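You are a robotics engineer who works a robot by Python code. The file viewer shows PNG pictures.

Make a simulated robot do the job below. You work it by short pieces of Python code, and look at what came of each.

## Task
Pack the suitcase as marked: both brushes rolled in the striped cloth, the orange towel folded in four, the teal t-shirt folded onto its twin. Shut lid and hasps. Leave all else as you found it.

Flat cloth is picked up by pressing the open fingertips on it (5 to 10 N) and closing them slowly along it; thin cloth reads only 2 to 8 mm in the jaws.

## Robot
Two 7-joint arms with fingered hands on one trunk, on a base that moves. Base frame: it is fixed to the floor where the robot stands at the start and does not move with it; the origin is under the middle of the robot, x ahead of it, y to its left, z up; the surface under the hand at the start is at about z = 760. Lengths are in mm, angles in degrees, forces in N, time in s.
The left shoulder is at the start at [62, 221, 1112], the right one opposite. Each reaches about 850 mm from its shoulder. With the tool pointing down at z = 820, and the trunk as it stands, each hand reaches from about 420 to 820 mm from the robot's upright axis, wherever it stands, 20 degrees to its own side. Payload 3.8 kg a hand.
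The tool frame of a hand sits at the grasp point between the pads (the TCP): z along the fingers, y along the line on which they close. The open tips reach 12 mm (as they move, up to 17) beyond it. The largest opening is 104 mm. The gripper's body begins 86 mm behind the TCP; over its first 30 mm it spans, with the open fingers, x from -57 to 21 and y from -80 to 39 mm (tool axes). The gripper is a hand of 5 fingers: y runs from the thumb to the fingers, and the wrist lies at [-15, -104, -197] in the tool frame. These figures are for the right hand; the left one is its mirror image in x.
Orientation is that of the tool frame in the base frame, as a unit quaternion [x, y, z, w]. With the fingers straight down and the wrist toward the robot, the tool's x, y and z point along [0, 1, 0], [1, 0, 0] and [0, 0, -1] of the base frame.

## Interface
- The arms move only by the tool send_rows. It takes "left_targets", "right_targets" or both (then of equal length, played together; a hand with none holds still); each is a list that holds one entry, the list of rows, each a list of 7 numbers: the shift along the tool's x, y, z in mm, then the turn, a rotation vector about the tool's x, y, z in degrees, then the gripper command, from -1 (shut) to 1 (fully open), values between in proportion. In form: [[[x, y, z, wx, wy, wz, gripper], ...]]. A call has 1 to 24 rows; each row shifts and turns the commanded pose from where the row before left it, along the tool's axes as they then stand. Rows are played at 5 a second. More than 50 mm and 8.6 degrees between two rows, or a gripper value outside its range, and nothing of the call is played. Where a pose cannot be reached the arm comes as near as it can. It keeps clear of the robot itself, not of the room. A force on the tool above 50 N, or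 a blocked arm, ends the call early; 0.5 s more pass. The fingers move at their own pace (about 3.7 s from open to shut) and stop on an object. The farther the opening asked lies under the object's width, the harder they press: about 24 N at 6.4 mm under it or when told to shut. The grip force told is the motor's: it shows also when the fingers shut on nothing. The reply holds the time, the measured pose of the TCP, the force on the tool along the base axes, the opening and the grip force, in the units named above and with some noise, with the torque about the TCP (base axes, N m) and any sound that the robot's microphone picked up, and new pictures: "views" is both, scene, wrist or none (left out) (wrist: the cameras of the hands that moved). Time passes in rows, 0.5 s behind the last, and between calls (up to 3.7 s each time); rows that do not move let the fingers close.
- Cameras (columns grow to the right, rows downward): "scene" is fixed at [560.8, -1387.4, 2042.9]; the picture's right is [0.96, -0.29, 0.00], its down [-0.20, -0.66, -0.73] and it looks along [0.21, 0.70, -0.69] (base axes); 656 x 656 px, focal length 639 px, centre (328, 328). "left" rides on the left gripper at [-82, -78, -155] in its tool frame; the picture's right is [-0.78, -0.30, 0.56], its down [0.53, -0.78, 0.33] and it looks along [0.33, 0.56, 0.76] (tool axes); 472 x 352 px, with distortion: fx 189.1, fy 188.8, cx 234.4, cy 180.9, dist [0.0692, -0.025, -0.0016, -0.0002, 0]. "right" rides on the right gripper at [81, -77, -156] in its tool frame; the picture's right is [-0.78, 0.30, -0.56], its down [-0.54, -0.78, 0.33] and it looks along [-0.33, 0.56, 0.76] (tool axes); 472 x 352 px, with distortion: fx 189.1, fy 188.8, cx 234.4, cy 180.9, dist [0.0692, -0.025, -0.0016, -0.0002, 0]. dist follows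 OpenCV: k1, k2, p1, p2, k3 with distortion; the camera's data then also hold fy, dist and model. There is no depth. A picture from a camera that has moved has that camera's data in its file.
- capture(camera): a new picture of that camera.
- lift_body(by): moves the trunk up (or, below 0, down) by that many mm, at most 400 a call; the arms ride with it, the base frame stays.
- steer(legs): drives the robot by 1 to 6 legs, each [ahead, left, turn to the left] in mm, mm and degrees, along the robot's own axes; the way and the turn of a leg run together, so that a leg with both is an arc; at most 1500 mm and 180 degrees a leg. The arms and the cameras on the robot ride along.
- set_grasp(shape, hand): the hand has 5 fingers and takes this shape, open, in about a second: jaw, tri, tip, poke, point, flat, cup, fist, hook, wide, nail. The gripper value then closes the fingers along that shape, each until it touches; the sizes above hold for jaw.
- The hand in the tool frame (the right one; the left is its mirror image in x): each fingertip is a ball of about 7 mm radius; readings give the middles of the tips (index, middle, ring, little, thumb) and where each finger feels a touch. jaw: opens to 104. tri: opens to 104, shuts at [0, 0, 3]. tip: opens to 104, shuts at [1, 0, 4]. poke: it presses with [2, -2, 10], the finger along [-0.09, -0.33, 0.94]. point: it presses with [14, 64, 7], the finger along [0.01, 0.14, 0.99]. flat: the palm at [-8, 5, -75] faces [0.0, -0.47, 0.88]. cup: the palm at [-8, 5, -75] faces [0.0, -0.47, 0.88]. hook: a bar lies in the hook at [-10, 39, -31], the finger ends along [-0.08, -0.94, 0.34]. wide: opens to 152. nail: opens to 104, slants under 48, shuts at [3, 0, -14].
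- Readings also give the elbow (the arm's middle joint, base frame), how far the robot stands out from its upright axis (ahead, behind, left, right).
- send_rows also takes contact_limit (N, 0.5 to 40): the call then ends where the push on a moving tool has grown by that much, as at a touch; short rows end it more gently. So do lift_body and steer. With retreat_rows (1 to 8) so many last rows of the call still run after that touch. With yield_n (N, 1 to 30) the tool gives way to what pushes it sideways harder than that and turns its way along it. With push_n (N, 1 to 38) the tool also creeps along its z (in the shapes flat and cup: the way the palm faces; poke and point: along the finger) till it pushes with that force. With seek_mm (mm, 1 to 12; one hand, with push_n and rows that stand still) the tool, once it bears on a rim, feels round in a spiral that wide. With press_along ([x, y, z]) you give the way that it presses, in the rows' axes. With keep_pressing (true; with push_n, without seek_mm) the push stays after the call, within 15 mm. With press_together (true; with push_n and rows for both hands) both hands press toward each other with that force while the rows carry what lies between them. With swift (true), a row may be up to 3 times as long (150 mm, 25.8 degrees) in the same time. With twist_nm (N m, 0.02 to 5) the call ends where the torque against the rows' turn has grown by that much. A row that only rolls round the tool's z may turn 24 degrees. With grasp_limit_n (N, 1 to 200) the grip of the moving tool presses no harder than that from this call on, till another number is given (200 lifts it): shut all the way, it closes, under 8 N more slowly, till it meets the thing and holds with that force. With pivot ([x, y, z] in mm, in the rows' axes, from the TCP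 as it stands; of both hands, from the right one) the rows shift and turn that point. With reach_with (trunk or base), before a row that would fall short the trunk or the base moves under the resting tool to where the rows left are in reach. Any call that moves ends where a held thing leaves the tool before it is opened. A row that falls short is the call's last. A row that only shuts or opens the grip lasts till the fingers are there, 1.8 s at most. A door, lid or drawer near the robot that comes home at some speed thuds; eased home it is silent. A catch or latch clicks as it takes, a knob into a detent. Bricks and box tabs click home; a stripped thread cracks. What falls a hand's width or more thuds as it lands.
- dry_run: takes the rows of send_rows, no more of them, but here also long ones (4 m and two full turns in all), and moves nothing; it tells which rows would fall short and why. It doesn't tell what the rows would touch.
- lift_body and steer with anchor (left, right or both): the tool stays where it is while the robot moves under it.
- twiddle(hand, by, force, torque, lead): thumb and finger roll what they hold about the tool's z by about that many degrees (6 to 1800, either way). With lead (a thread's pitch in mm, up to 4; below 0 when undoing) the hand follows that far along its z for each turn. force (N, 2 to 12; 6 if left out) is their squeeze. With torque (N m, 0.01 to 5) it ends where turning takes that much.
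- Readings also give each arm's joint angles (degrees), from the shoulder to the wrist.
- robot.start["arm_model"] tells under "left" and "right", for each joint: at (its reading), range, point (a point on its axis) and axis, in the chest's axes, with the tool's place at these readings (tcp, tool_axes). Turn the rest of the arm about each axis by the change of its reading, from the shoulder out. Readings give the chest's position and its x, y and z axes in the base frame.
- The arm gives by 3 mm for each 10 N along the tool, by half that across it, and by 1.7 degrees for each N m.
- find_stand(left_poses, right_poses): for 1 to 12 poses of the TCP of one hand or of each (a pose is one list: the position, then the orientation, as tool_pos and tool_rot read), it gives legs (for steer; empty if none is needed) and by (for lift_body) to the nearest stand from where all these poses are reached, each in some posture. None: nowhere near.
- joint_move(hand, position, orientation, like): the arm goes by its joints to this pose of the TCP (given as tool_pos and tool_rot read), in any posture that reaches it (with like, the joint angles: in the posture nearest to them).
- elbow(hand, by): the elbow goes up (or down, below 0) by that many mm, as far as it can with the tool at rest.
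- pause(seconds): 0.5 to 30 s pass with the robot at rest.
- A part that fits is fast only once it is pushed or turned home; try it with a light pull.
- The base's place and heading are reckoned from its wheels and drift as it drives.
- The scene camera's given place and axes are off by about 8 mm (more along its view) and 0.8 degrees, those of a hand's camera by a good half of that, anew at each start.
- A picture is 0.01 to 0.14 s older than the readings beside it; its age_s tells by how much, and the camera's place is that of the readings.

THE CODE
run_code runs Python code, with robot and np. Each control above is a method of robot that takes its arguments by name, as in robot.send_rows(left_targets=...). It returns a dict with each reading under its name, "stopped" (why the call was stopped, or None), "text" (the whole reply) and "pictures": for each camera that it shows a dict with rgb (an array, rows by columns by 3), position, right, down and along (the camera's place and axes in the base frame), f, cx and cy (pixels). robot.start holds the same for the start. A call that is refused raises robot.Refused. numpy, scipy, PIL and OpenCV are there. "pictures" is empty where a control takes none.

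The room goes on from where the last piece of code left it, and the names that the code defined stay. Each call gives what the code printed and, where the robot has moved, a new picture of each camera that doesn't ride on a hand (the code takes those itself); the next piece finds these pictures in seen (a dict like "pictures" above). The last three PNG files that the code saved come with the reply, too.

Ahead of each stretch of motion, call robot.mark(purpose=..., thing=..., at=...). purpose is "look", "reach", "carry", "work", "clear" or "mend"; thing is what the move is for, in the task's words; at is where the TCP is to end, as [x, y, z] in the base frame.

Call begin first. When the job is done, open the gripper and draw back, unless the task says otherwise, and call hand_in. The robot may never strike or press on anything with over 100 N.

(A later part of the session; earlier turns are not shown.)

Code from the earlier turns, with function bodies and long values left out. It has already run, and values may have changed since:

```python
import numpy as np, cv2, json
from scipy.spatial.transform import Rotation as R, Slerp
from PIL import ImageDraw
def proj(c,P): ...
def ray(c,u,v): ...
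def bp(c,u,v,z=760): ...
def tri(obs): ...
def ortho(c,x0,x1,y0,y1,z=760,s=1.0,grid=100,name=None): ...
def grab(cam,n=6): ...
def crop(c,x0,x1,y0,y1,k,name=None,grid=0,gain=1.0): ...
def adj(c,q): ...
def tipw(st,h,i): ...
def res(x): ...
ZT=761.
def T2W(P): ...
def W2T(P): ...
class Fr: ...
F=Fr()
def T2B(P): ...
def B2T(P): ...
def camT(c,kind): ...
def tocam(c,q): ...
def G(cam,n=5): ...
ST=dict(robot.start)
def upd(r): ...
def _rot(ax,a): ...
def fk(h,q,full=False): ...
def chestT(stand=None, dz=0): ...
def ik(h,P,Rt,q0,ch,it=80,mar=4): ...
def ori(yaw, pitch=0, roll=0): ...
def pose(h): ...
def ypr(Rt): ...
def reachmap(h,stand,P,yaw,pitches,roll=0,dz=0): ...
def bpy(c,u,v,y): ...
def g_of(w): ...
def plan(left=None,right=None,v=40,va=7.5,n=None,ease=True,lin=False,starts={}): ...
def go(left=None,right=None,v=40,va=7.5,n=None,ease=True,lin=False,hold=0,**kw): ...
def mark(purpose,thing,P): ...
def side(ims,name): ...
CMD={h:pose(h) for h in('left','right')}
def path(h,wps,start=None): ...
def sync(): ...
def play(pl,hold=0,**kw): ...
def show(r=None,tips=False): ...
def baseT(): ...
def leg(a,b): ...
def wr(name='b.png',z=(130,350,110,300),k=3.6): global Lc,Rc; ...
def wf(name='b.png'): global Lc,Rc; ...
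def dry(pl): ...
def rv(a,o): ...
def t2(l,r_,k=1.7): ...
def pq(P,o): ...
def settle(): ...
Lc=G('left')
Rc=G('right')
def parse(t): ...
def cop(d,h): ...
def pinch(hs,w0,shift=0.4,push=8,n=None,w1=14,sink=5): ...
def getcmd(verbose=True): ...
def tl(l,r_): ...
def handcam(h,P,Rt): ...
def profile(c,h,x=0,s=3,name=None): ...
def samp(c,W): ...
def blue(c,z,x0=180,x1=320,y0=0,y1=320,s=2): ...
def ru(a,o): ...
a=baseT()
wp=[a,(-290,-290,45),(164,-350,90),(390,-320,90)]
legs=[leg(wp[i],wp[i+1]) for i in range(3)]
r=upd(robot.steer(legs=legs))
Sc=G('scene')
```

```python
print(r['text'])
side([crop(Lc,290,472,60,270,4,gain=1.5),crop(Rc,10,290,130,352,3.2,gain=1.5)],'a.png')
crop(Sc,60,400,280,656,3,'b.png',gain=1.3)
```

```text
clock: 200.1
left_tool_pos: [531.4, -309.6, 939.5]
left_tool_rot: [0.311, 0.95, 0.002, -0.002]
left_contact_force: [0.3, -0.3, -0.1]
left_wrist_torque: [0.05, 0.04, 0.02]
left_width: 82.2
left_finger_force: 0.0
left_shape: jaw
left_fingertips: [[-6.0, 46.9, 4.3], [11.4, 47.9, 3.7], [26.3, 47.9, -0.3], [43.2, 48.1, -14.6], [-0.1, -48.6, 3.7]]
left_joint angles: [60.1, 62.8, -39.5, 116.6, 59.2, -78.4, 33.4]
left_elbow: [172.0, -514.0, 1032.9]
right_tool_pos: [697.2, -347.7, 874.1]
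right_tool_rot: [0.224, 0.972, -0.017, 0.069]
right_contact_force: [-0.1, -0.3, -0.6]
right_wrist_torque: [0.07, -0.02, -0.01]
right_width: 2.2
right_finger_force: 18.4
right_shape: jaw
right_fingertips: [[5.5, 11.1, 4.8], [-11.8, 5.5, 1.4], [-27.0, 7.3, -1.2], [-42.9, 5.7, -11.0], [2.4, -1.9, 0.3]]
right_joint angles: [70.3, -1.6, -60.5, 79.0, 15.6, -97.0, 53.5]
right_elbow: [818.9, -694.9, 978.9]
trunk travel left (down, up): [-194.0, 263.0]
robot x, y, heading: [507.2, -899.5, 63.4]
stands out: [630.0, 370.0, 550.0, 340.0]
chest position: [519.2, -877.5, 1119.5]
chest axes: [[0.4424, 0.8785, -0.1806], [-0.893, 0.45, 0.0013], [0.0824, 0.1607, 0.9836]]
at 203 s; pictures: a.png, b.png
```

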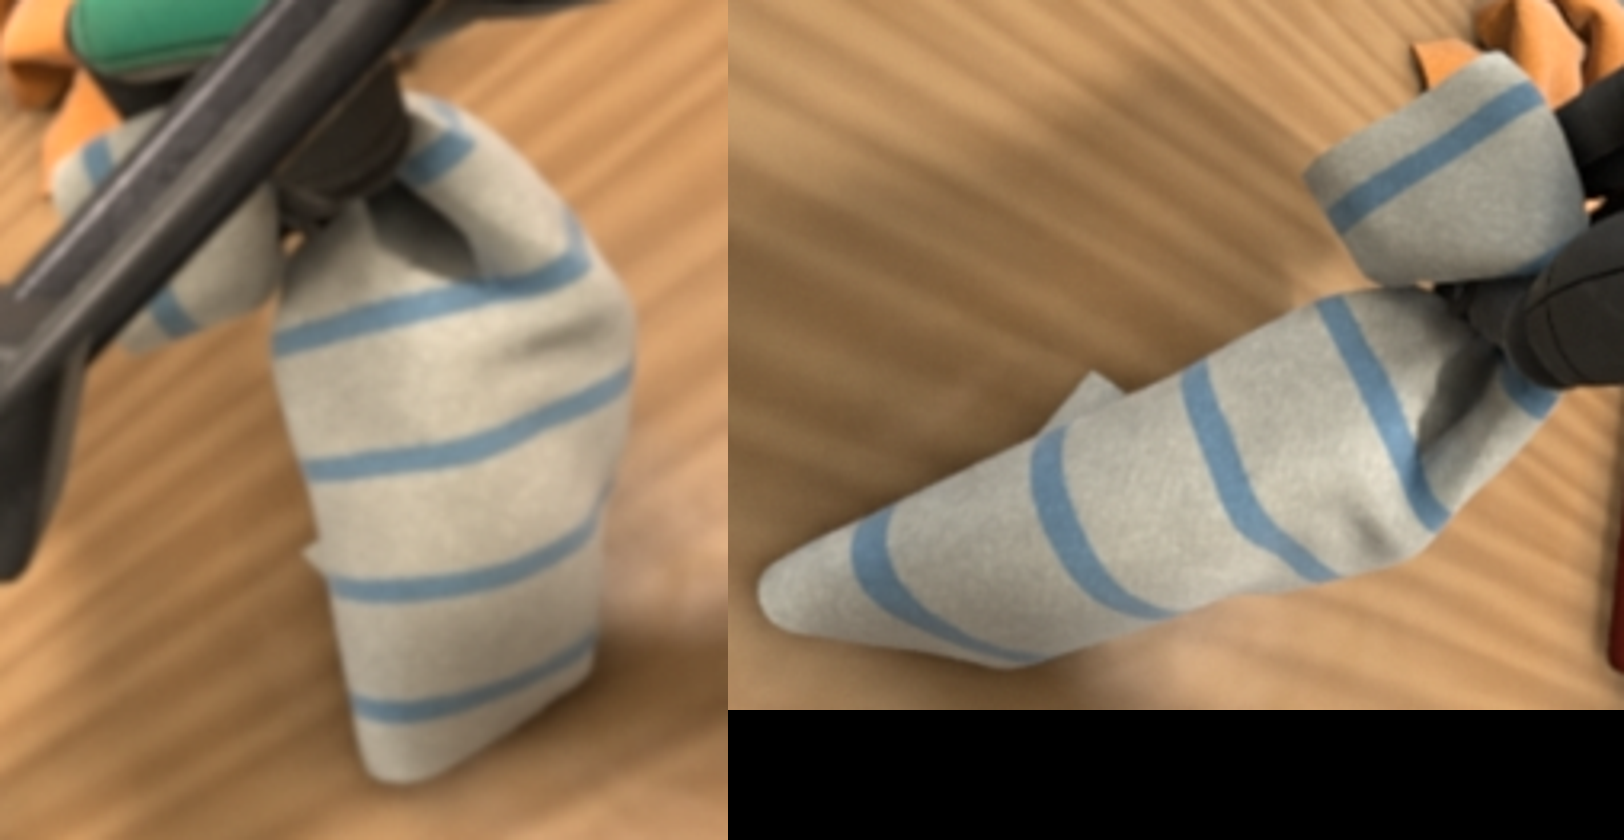

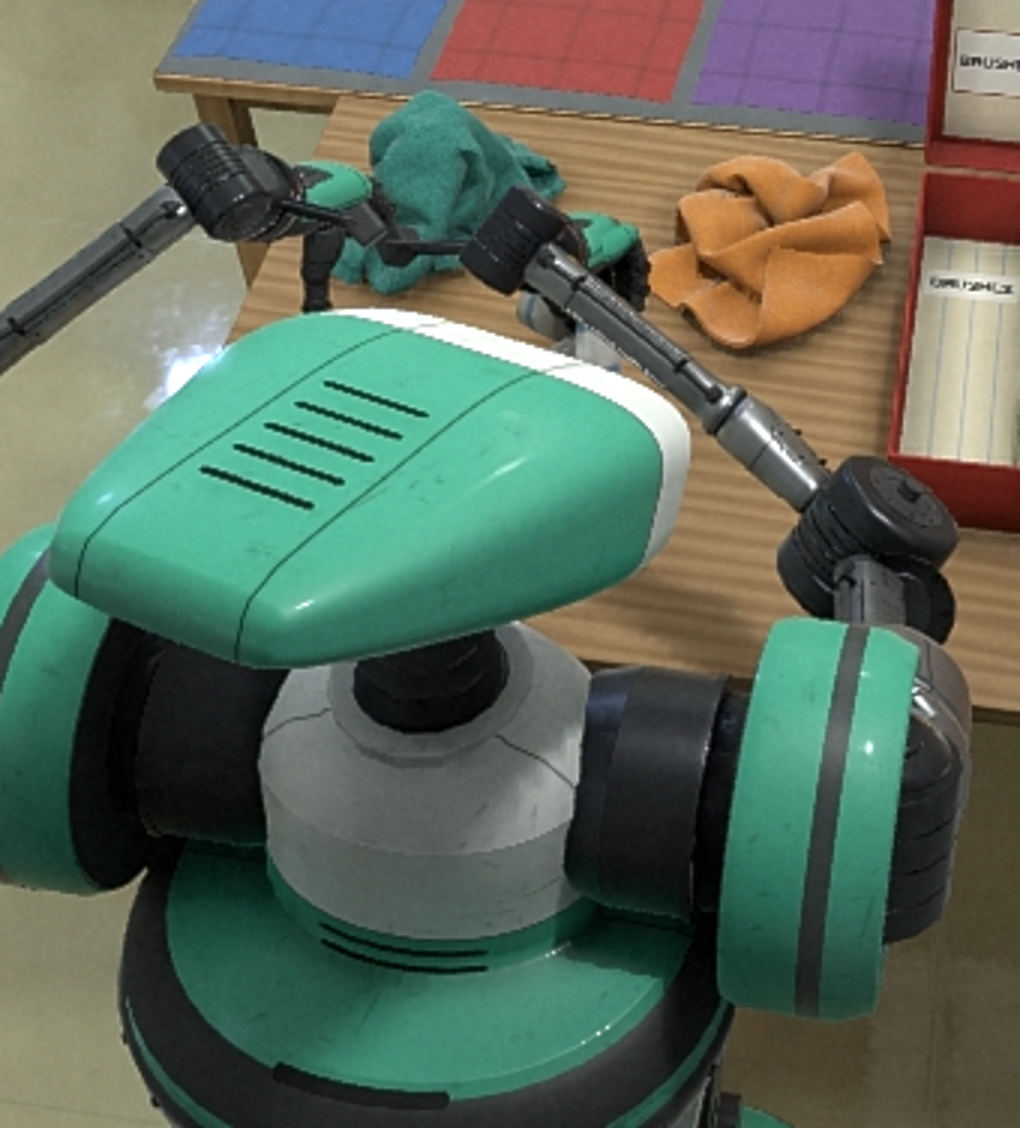

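```python
print(tri([(Lc,388.7,255),(Rc,20,316)]));print(tri([(Lc,358.7,146),(Rc,198.7,223)]));print(tri([(Lc,290+305/4,60+468/4),(Rc,10+(1197-728)/3.2,130+362/3.2)]));print(tri([(Lc,290+305/4,60+550/4),(Rc,10+(1093-728)/3.2,130+372/3.2)]))
getcmd()
for y in(40,50,60):
    pl=plan(right=[([372,262,850],(75,0),0),([398,280,815],(60,0),0),([408,288,790],(y,0),0)],v=12,va=4);print(y,dry(pl))
```

```text
(array([249.5, 113.4, 787.6]), [4.334625055577148, 4.3346250555771775])
(array([320.6, 216.7, 842.8]), [0.08528053612546983, 0.08528053612538229])
(array([302.9, 190. , 812.3]), [1.4468545227771932, 1.4468545227773026])
(array([291.2, 182.6, 757.9]), [2.9247040576468124, 2.9247040576466823])
left cmd [170.9 200.3 939.8] [78.3  0.1  0.2] tracked [171.8 200.5 939.5] meas [171.8 200.5 939.5]
right cmd [337.6 234.  874.4] [88.5 -0.1 -8.1] tracked [338.5 234.4 874.1] meas [338.5 234.4 874.1]
40 every row is in reach
50 every row is in reach
60 every row is in reach
at 203 s; pictures: scene
```

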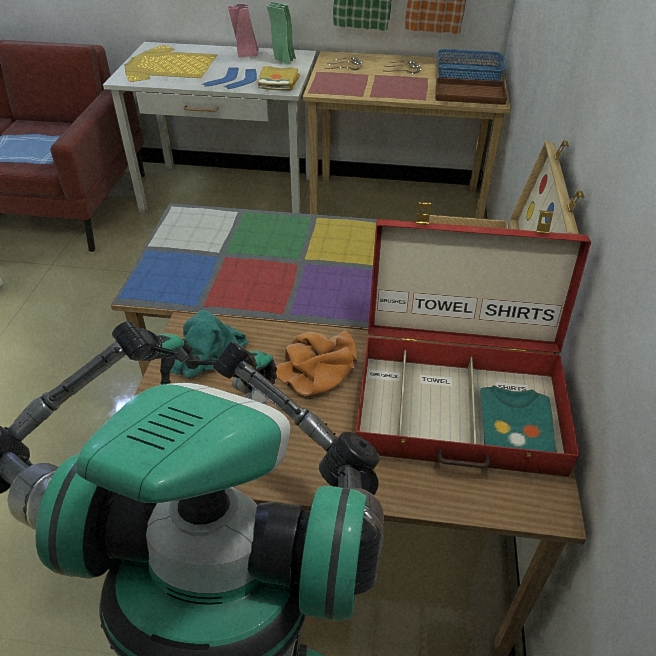

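```python
mark('mend','rolled brushes',[305,305,788])
pl=plan(left=[([110,160,935],(70,0),80),([70,130,930],(60,0),80),([60,120,930],(55,0),80)],right=[([330,268,850],(72,0),0),([315,295,815],(52,0),0),([305,305,788],(35,0),0)],v=14,va=4);t=dry(pl);print(t)
if 'short' not in t:
    r=play(pl);show(r)
wf('b.png')
```

```text
right hand would fall short: row 12, 13, 14, 15 (row 12: joint 2 at its end (1 is at the shoulder); short by 7.0 mm and 3.0 degrees; the last pose is in reach with the trunk moved by -150.0 mm; with reach_with the robot looks for a place from which the rows are in reach)
at 203 s; pictures: scene, b.png
```

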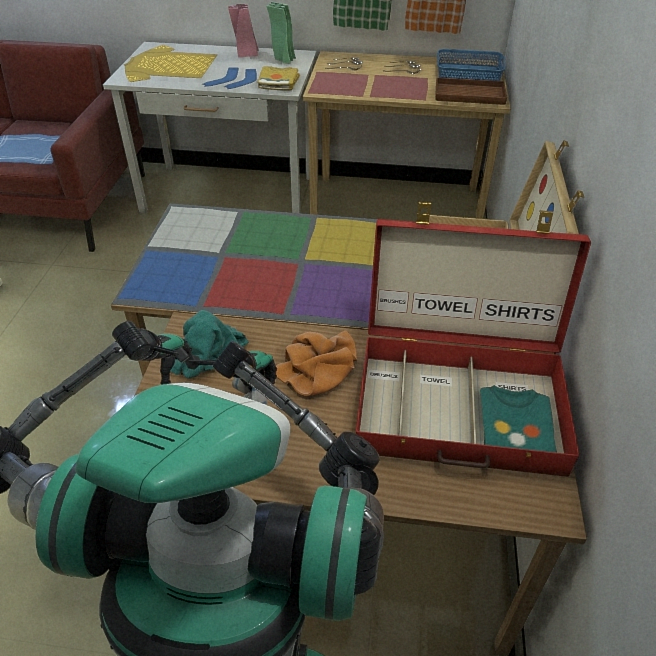

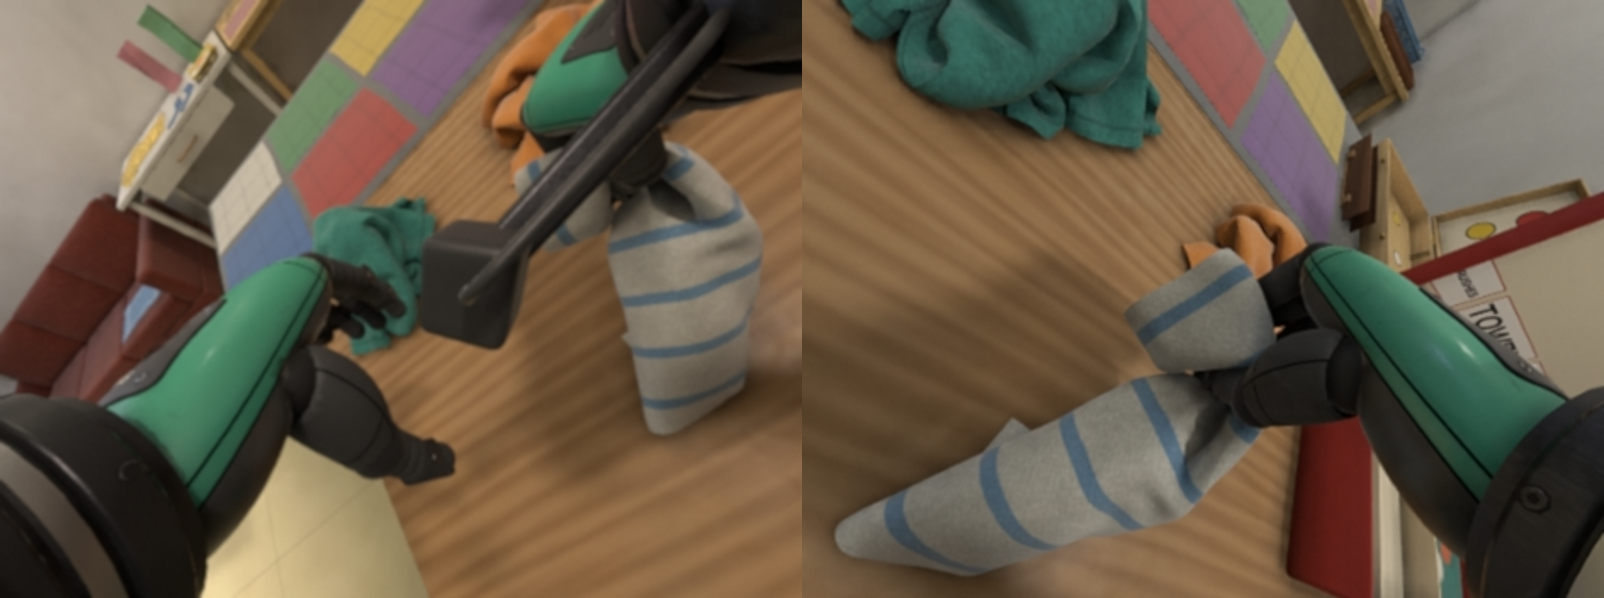

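```python
for P,y in(([305,305,788],55),([305,305,788],65),([340,300,788],45),([360,295,788],35),([260,300,788],70)):
    P=np.array(P,float);P0=CMD['right'][0]
    pl=plan(right=[(P0*0.6+P*0.4+[0,8,10],(88*0.65+y*0.35,0),0),(P,(y,0),0)],v=14,va=4);print(P,y,dry(pl)[:150])
```

```text
[305. 305. 788.] 55 right hand would fall short: row 10, 11 (row 10: joint 2 at its end (1 is at the shoulder); short by 6.0 mm and 2.0 degrees; the last pose is in reach
[305. 305. 788.] 65 every row is in reach
[340. 300. 788.] 45 every row is in reach
[360. 295. 788.] 35 right hand would fall short: row 15 (row 15: joint 2 at its end (1 is at the shoulder); short by 4.0 mm and 2.0 degrees; the last pose is in reach wit
[260. 300. 788.] 70 right hand would fall short: row 10, 11 (row 10: joint 2 at its end (1 is at the shoulder); short by 10.0 mm and 1.0 degrees; the last pose is in reac
at 203 s; pictures: scene
```

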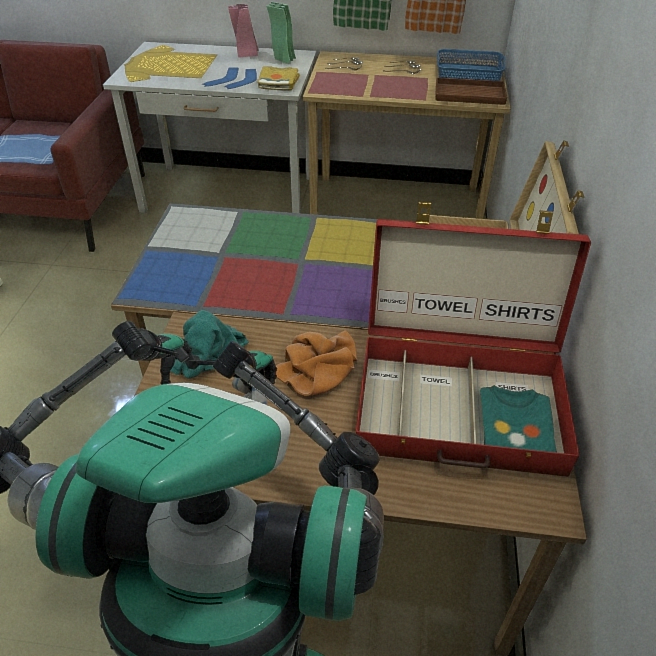

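```python
def run(pl,**kw):
    t=dry(pl)
    if 'short' in t or 'would' in t: print('NOT RUN:',t);raise RuntimeError('reach')
    r=play(pl,**kw);return r
mark('mend','rolled brushes',[340,300,788])
pl=plan(left=[([120,165,935],(72,0),80),([80,135,930],(62,0),80)],right=[([339,268,850],(73,0),0),([340,298,788],(46,0),0)],v=14,va=4)
r=run(pl);show(r)
wf('b.png')
```

```text
L [ 79.7 135.1 929.2] ypr [61.9 -0.1  0.2] w 82.2 gf 0.1 F [ 0.2 -0.  -0.2] q [47, 96, -36, 121, 93, -51, 2]
R [339.8 297.6 787.8] ypr [46.2 -0.1  0.1] w 2.2 gf 17.9 F [-0.5 -0.2 -0.5] q [86, -23, -91, 23, 43, -81, 95]
t 206.4 stopped None {}
at 206 s; pictures: scene, b.png
```

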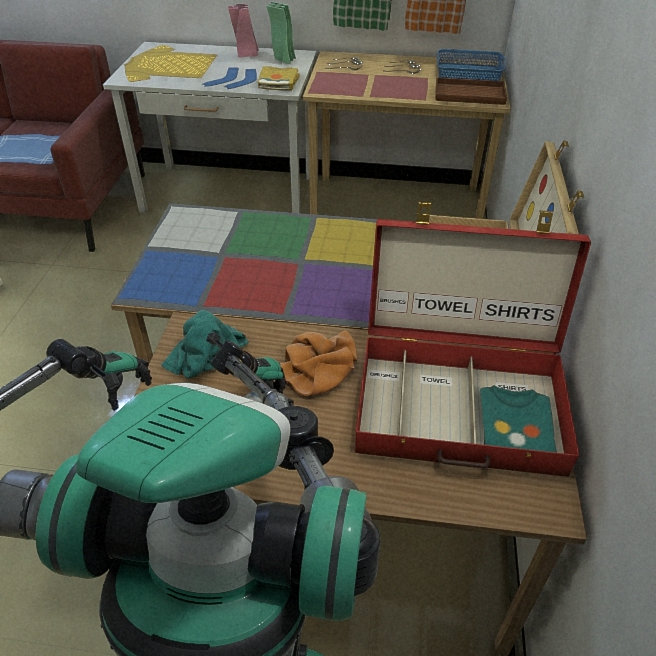

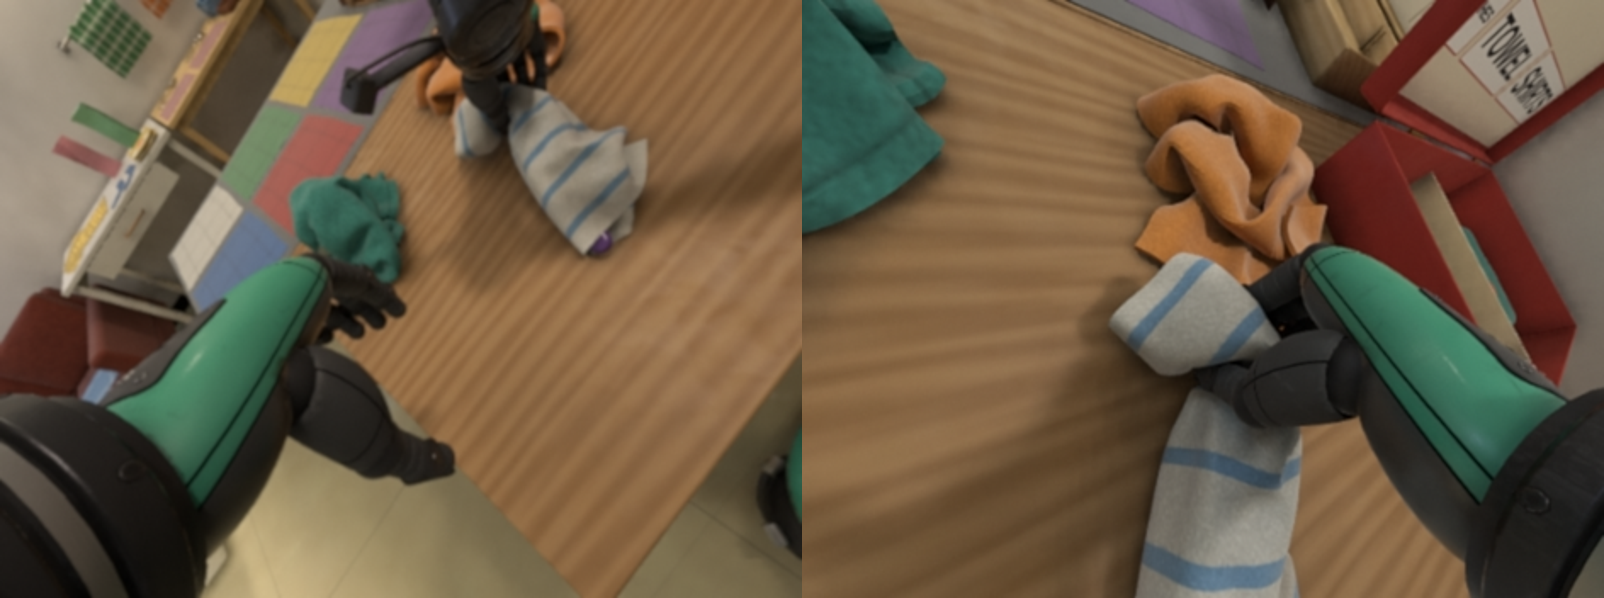

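```python
mark('clear','rolled brushes',[420,200,900])
r=go(right=[(None,None,50)],n=5,grasp_limit_n=200)
pl=plan(right=[([345,296,825],(52,0),66),([400,240,880],(90,0),70),([430,200,900],(120,0),70)],v=25,va=7)
r=run(pl);show(r)
wf('b.png');Sc=G('scene')
side([ortho(Lc,170,450,60,420,z=775,s=2.4,grid=20),ortho(Rc,170,450,60,420,z=775,s=2.4,grid=20)],'c.png')
```

```text
L [ 79.8 134.5 929.9] ypr [61.9 -0.1  0.1] w 82.2 gf 0.0 F [-0.  -0.1 -0.1] q [47, 96, -37, 121, 93, -51, 2]
R [429.8 200.7 900.1] ypr [120.1  -0.2  -0.2] w 70.1 gf 0.1 F [-0.3 -0.  -0.1] q [93, 37, -84, 104, 62, -63, 40]
t 212.9 stopped None {}
at 215 s; pictures: scene, b.png, c.png
```

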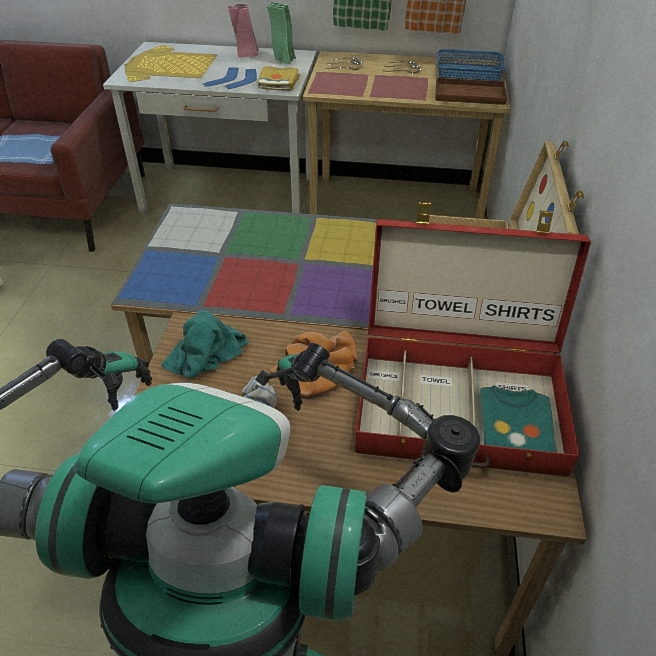

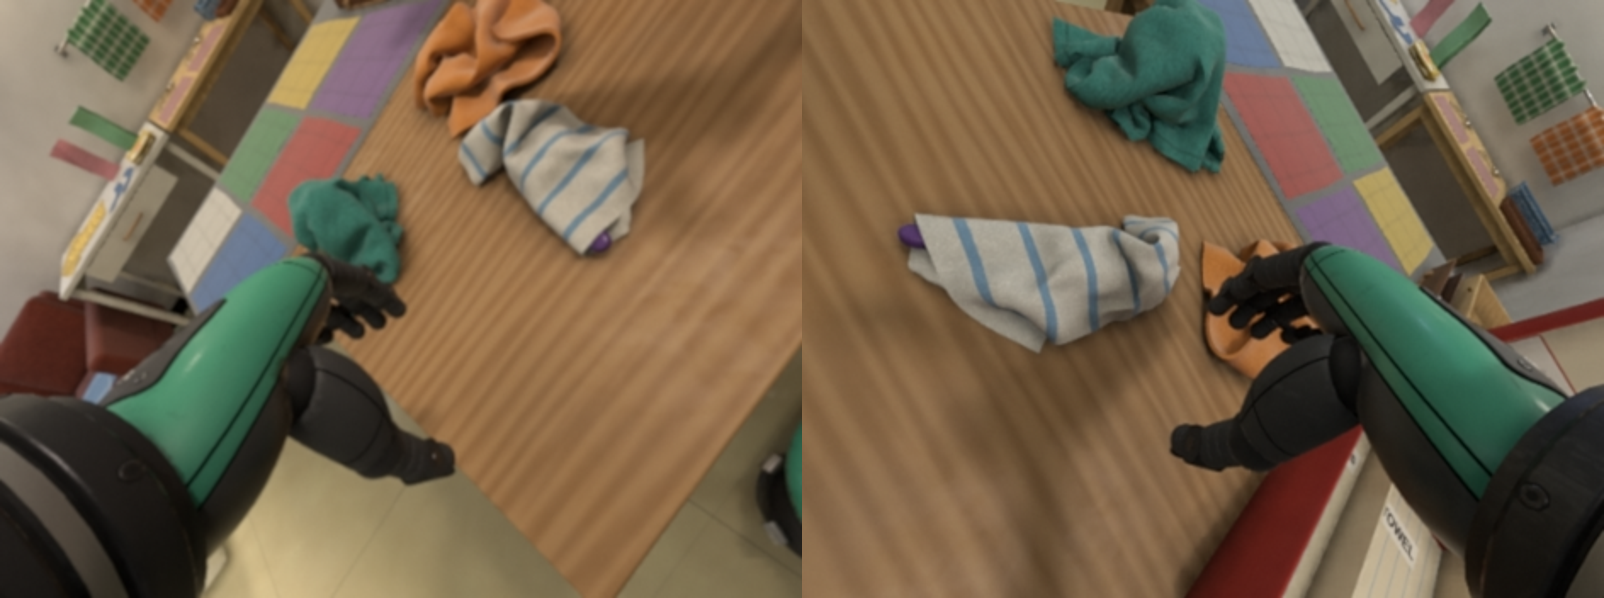

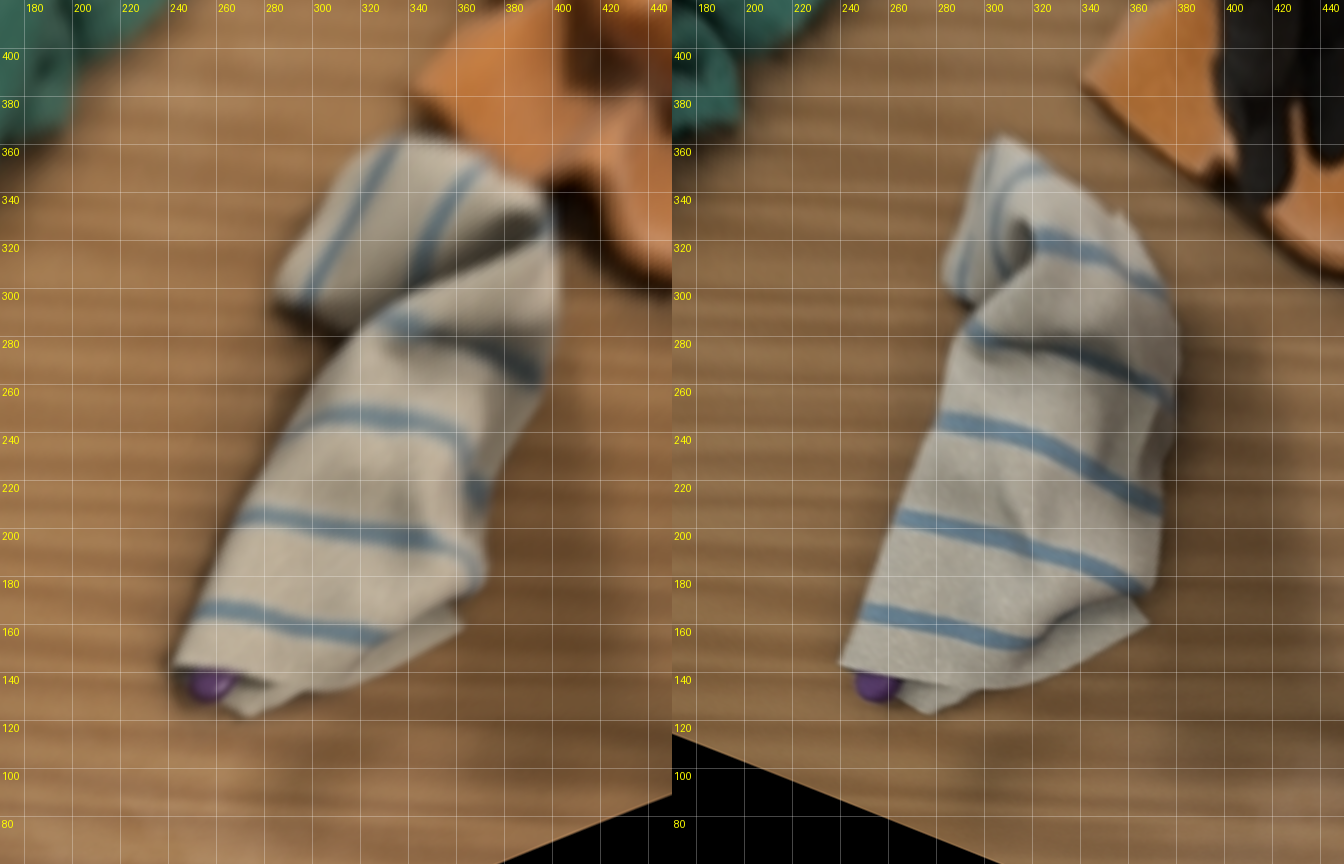

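```python
def ov(c,x0,x1,y0,y1,z=ZT,s=1.0,grid=100):
    im=ortho(c,x0,x1,y0,y1,z=z,s=s,grid=grid);d=ImageDraw.Draw(im)
    f=lambda p:((p[0]-x0)*s,(y1-p[1])*s)
    d.line([f(p) for p in[(0,0),(1115,0),(1115,593),(0,593),(0,0)]],fill=(255,0,255))
    d.line([f(p) for p in[(595,158),(1099,158),(1099,477),(595,477),(595,158)]],fill=(0,255,255))
    d.line([f(p) for p in[(81.4,880),(81.4,631.5),(329.5,628.4),(329.5,880)]],fill=(0,255,0))
    return im
side([ov(Lc,-60,640,-60,760,s=1.1),ov(Rc,-60,640,-60,760,s=1.1)],'a.png')
```

```text
at 215 s; pictures: a.png
```

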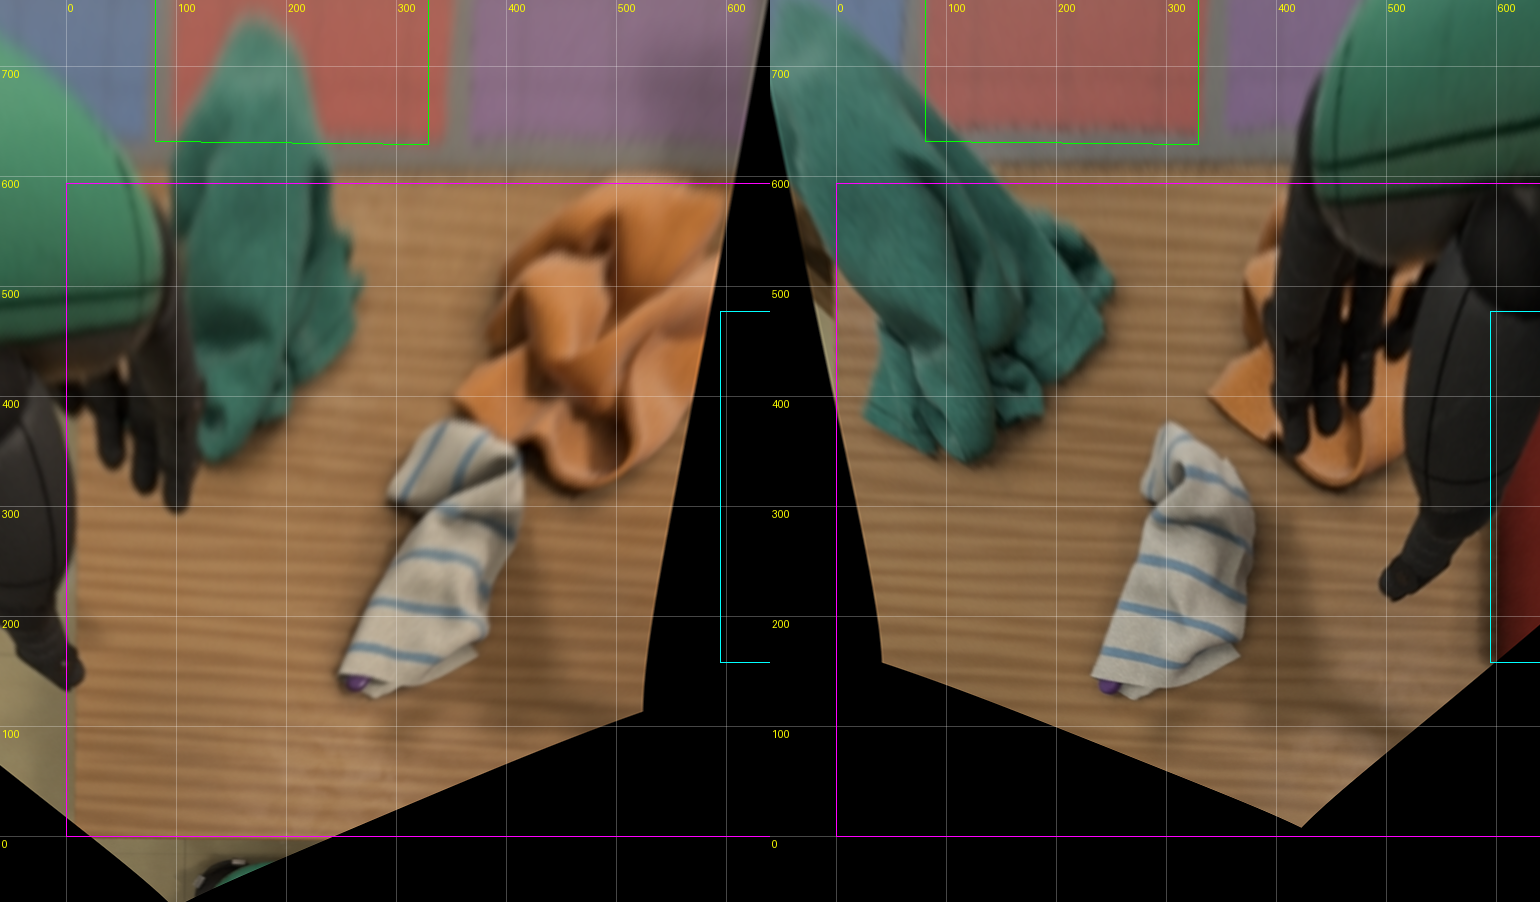

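```python
F.o=F.o+F.R.apply([5,1,0]);getcmd();ZH=764
mark('mend','striped cloth',[338,178,778])
pl=plan(left=[([230,150,880],(80,0),66),([338,176,812],(97,1),64)],right=[([490,215,900],(140,0),70),([525,225,900],(150,0),70)],v=35)
r=run(pl,hold=1);show(r)
wf('b.png')
side([ortho(Lc,170,450,60,420,z=768,s=2.4,grid=20),ortho(Rc,170,450,60,420,z=768,s=2.4,grid=20)],'c.png')
```

```text
left cmd [ 75.1 133.9 930. ] [62. -0. -0.] tracked [ 80. 135. 930.] meas [ 74.8 133.5 929.9]
right cmd [425.2 198.9 900.7] [120.  -0.  -0.] tracked [430. 200. 900.] meas [424.8 199.7 900.1]
L [338.  175.9 811.9] ypr [97.   1.3  0.1] w 66.3 gf 0.0 F [ 0.  -0.3  0.1] q [55, 31, -59, 113, 18, -94, 69]
R [524.8 225.8 899.6] ypr [150.1  -0.    0. ] w 70.1 gf 0.0 F [-0.7  0.  -0.4] q [89, 47, -78, 90, 96, -60, -23]
t 217.9 stopped None {}
at 219 s; pictures: scene, b.png, c.png
```

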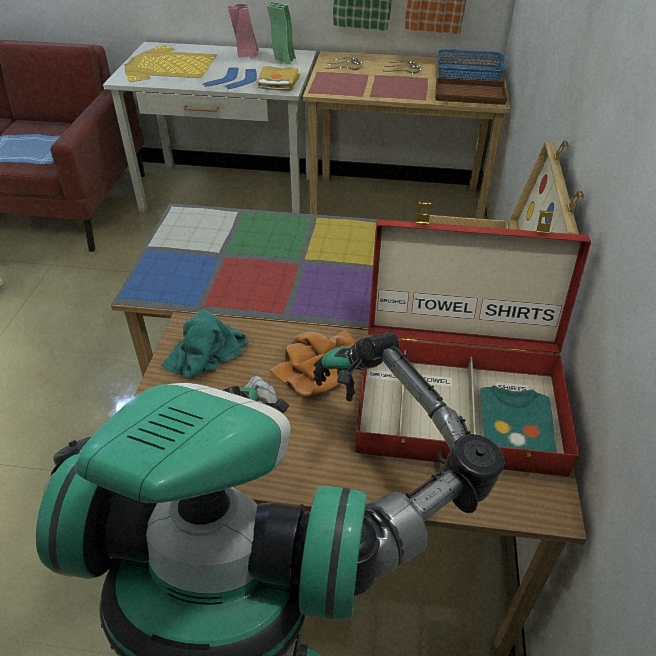

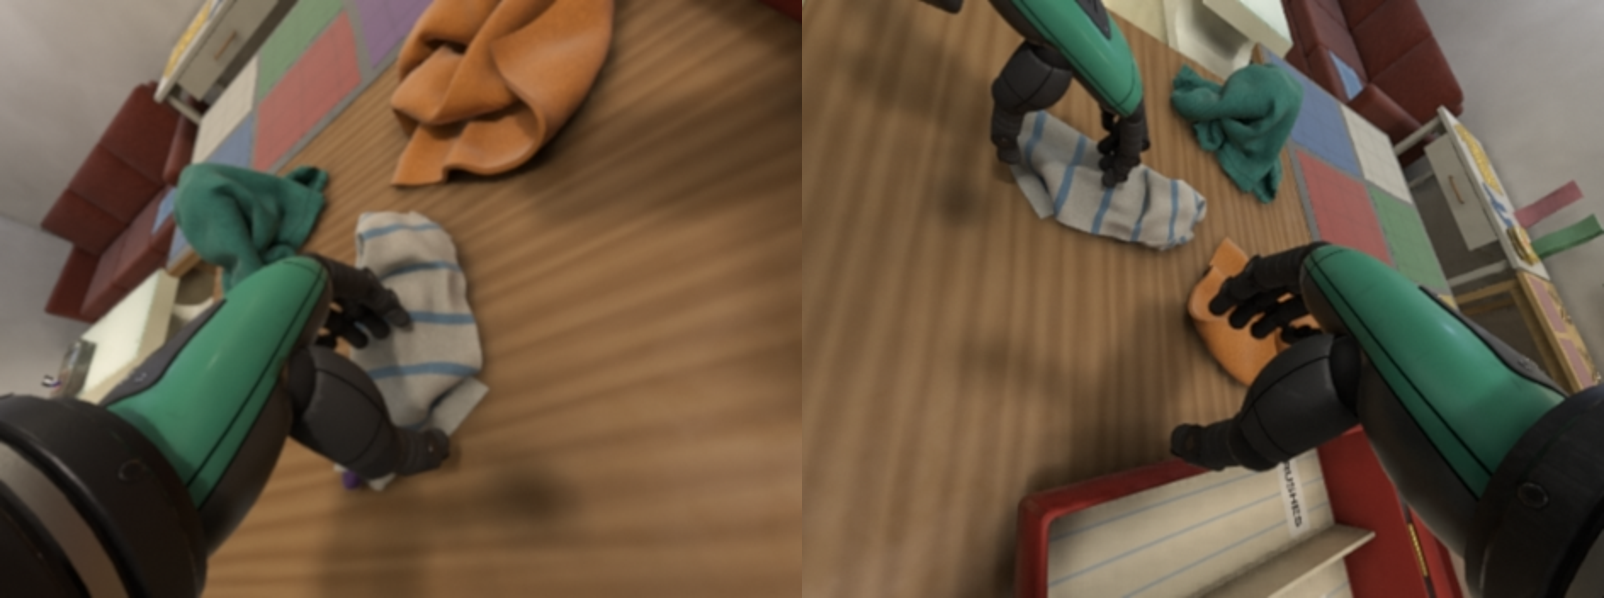

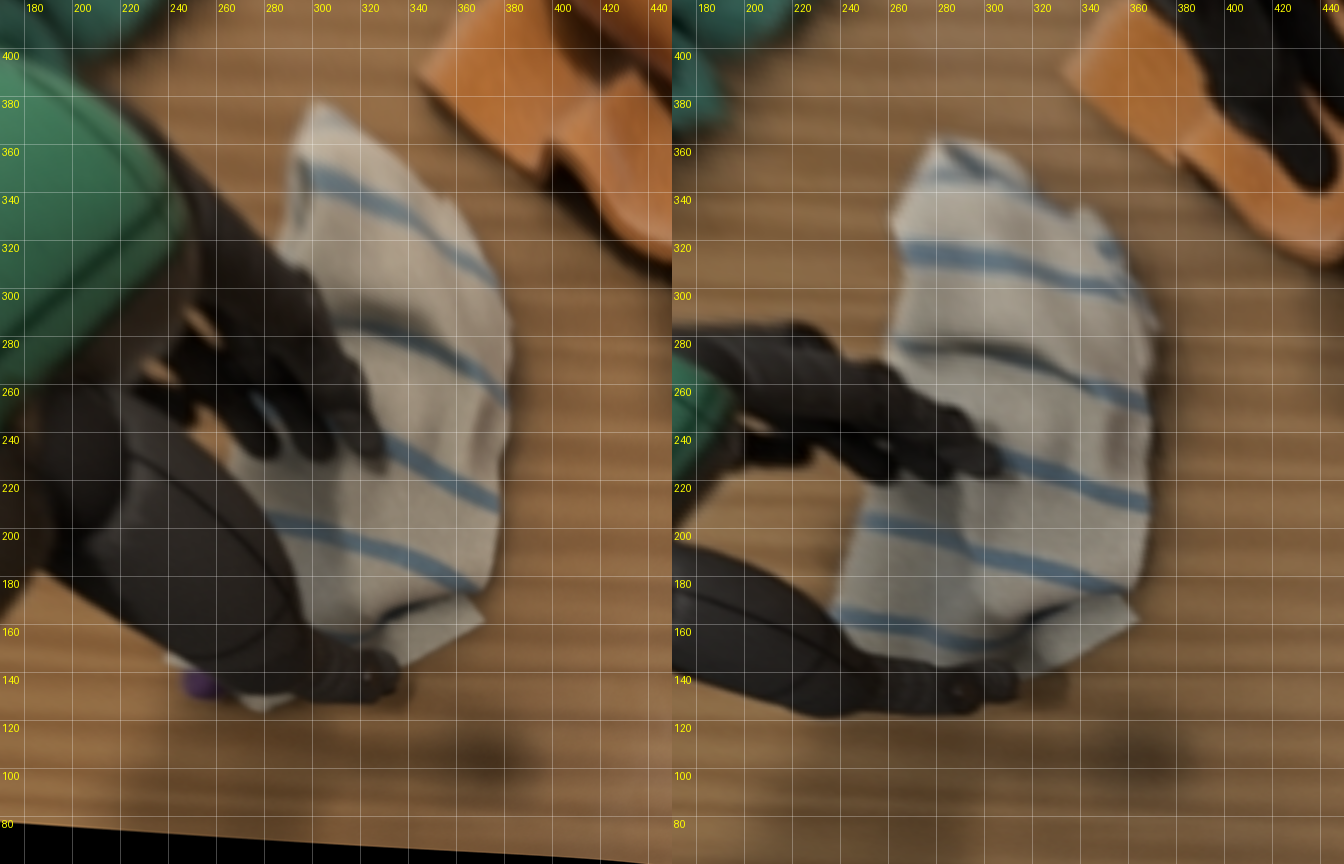

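```python
r=go(left=[([353,183,797],(90,1),54),([353,183,782],(90,1),54)],v=10,hold=1)
r=pinch(('left',),54,shift=0.3,push=7)
wf('b.png')
```

```text
!! off by left [ 0.9 -0.1  2.5]
z at press {'left': np.float64(784.2)} {'left': (array([-2. , -0.7, -7.4]), array([51.9, 46.7]))} closing: None [(12.7, 774.8, 9.7)]
L [354.7 195.4 774.7] ypr [89.8  1.5 -0.3] w 5.0 gf 24.3 F [ 1.9 -1.2  9.2] q [54, 30, -61, 105, 18, -82, 63]
R [525.2 224.5 900.5] ypr [150.1   0.1  -0. ] w 70.1 gf 0.1 F [-0.6 -0.2 -0.3] q [89, 47, -78, 91, 96, -60, -23]
t 226.8 stopped None {'left_mean force': [0.81, -0.48, 8.91], 'right_mean force': [-0.58, 0.12, -0.17]}
at 227 s; pictures: scene, b.png
```

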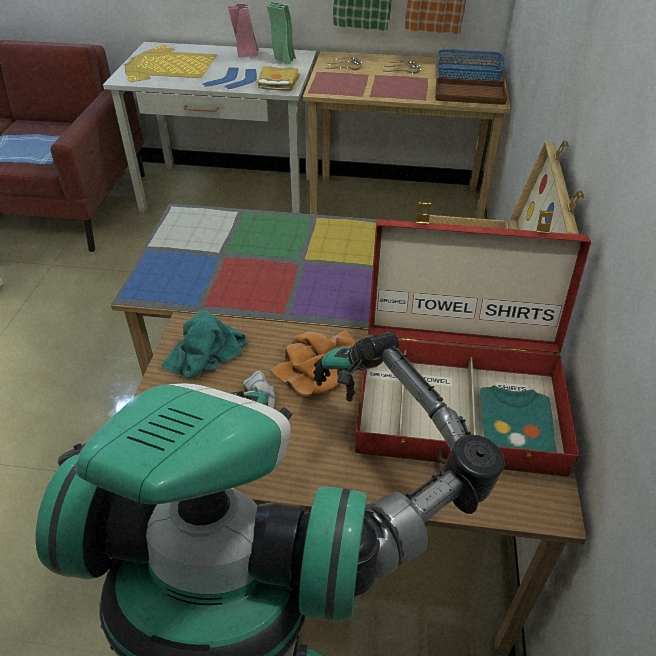

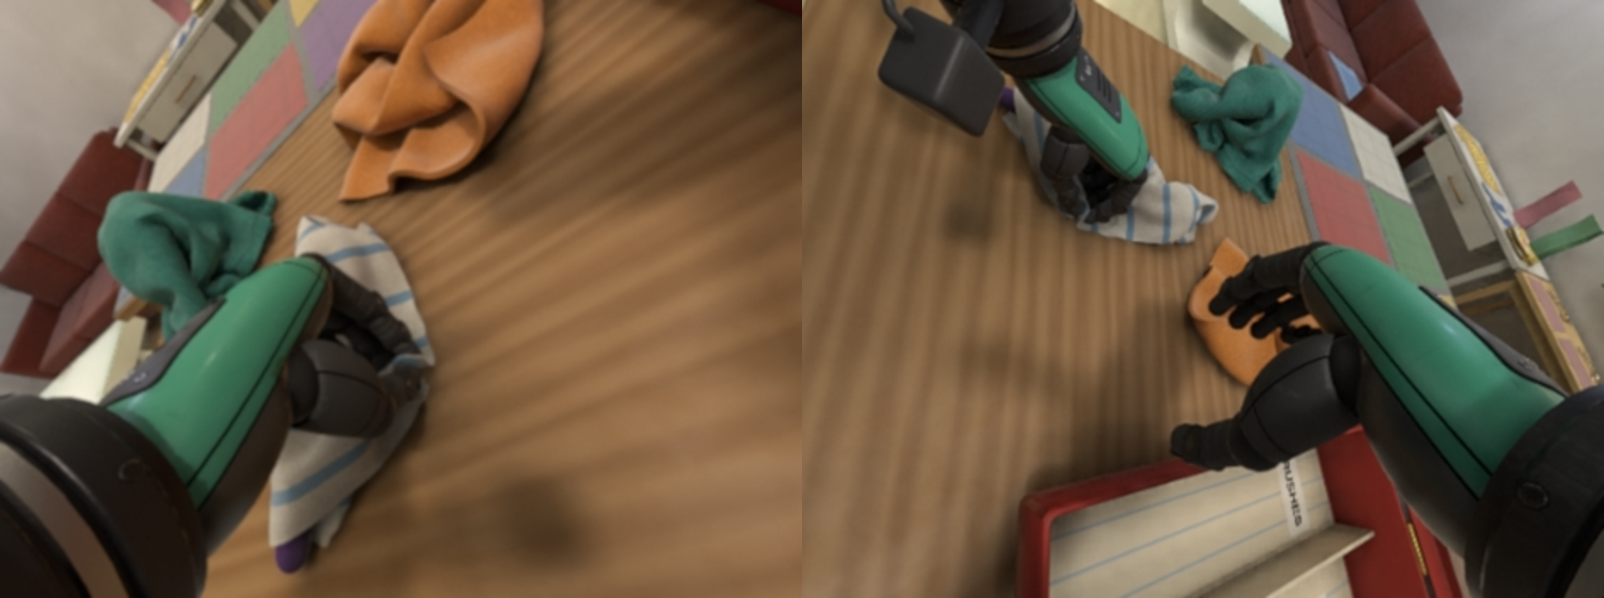

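```python
getcmd(False)
mark('mend','striped cloth',[200,185,860])
pl=plan(left=[([340,193,825],(88,0),0),([280,187,870],(80,0),0),([200,185,862],(70,0),0)],v=20)
r=run(pl);show(r)
wf('b.png')
```

```text
L [201.3 185.4 861.8] ypr [70.1 -0.1 -0.1] w 2.8 gf 24.2 F [ 0.2 -0.1 -0.3] q [50, 60, -42, 118, 53, -69, 30]
R [525.  225.2 900. ] ypr [150.1  -0.    0. ] w 70.1 gf 0.2 F [-0.5 -0.1 -0.3] q [89, 47, -78, 91, 96, -60, -23]
t 229.8 stopped None {}
at 230 s; pictures: scene, b.png
```

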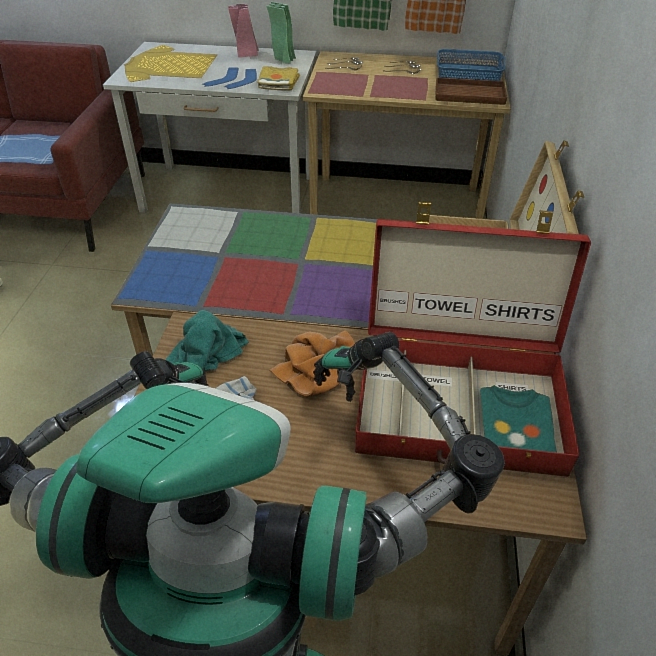

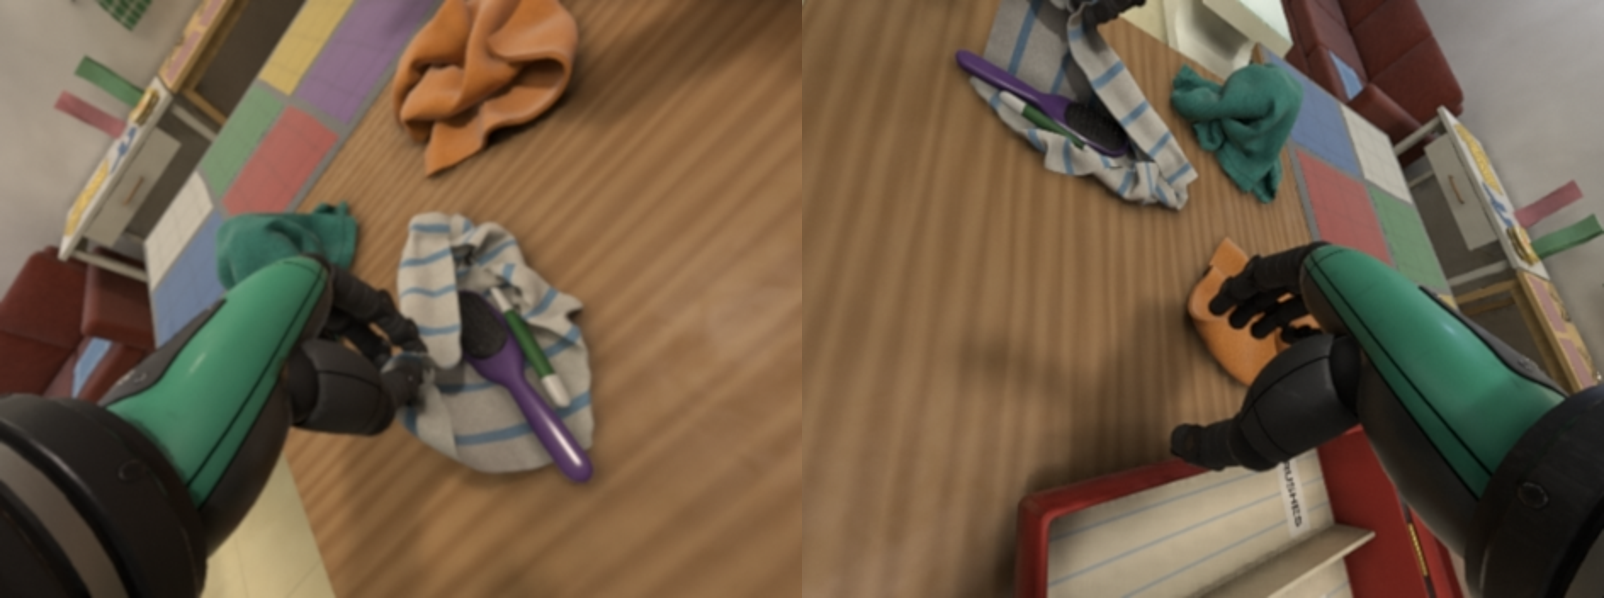

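```python
mark('mend','striped cloth',[30,190,900])
pl=plan(left=[([140,182,835],(65,0),0),([50,180,835],(60,0),0),([25,190,890],(55,0),0)],right=[([480,215,900],(150,0),70),([420,200,900],(150,0),70),([400,195,900],(150,0),70)],v=18)
r=run(pl);show(r)
wf('b.png')
```

```text
L [ 26.3 190.6 889.7] ypr [55.1  0.  -0.3] w 2.8 gf 23.8 F [ 0.1 -0.3 -0.6] q [43, 80, -32, 100, 95, -58, -21]
R [399.5 195.6 900.1] ypr [150.    0.2  -0.1] w 70.1 gf 0.0 F [-0.6 -0.3 -0.3] q [91, 34, -81, 95, 84, -57, -2]
t 233.2 stopped None {}
at 234 s; pictures: scene, b.png
```

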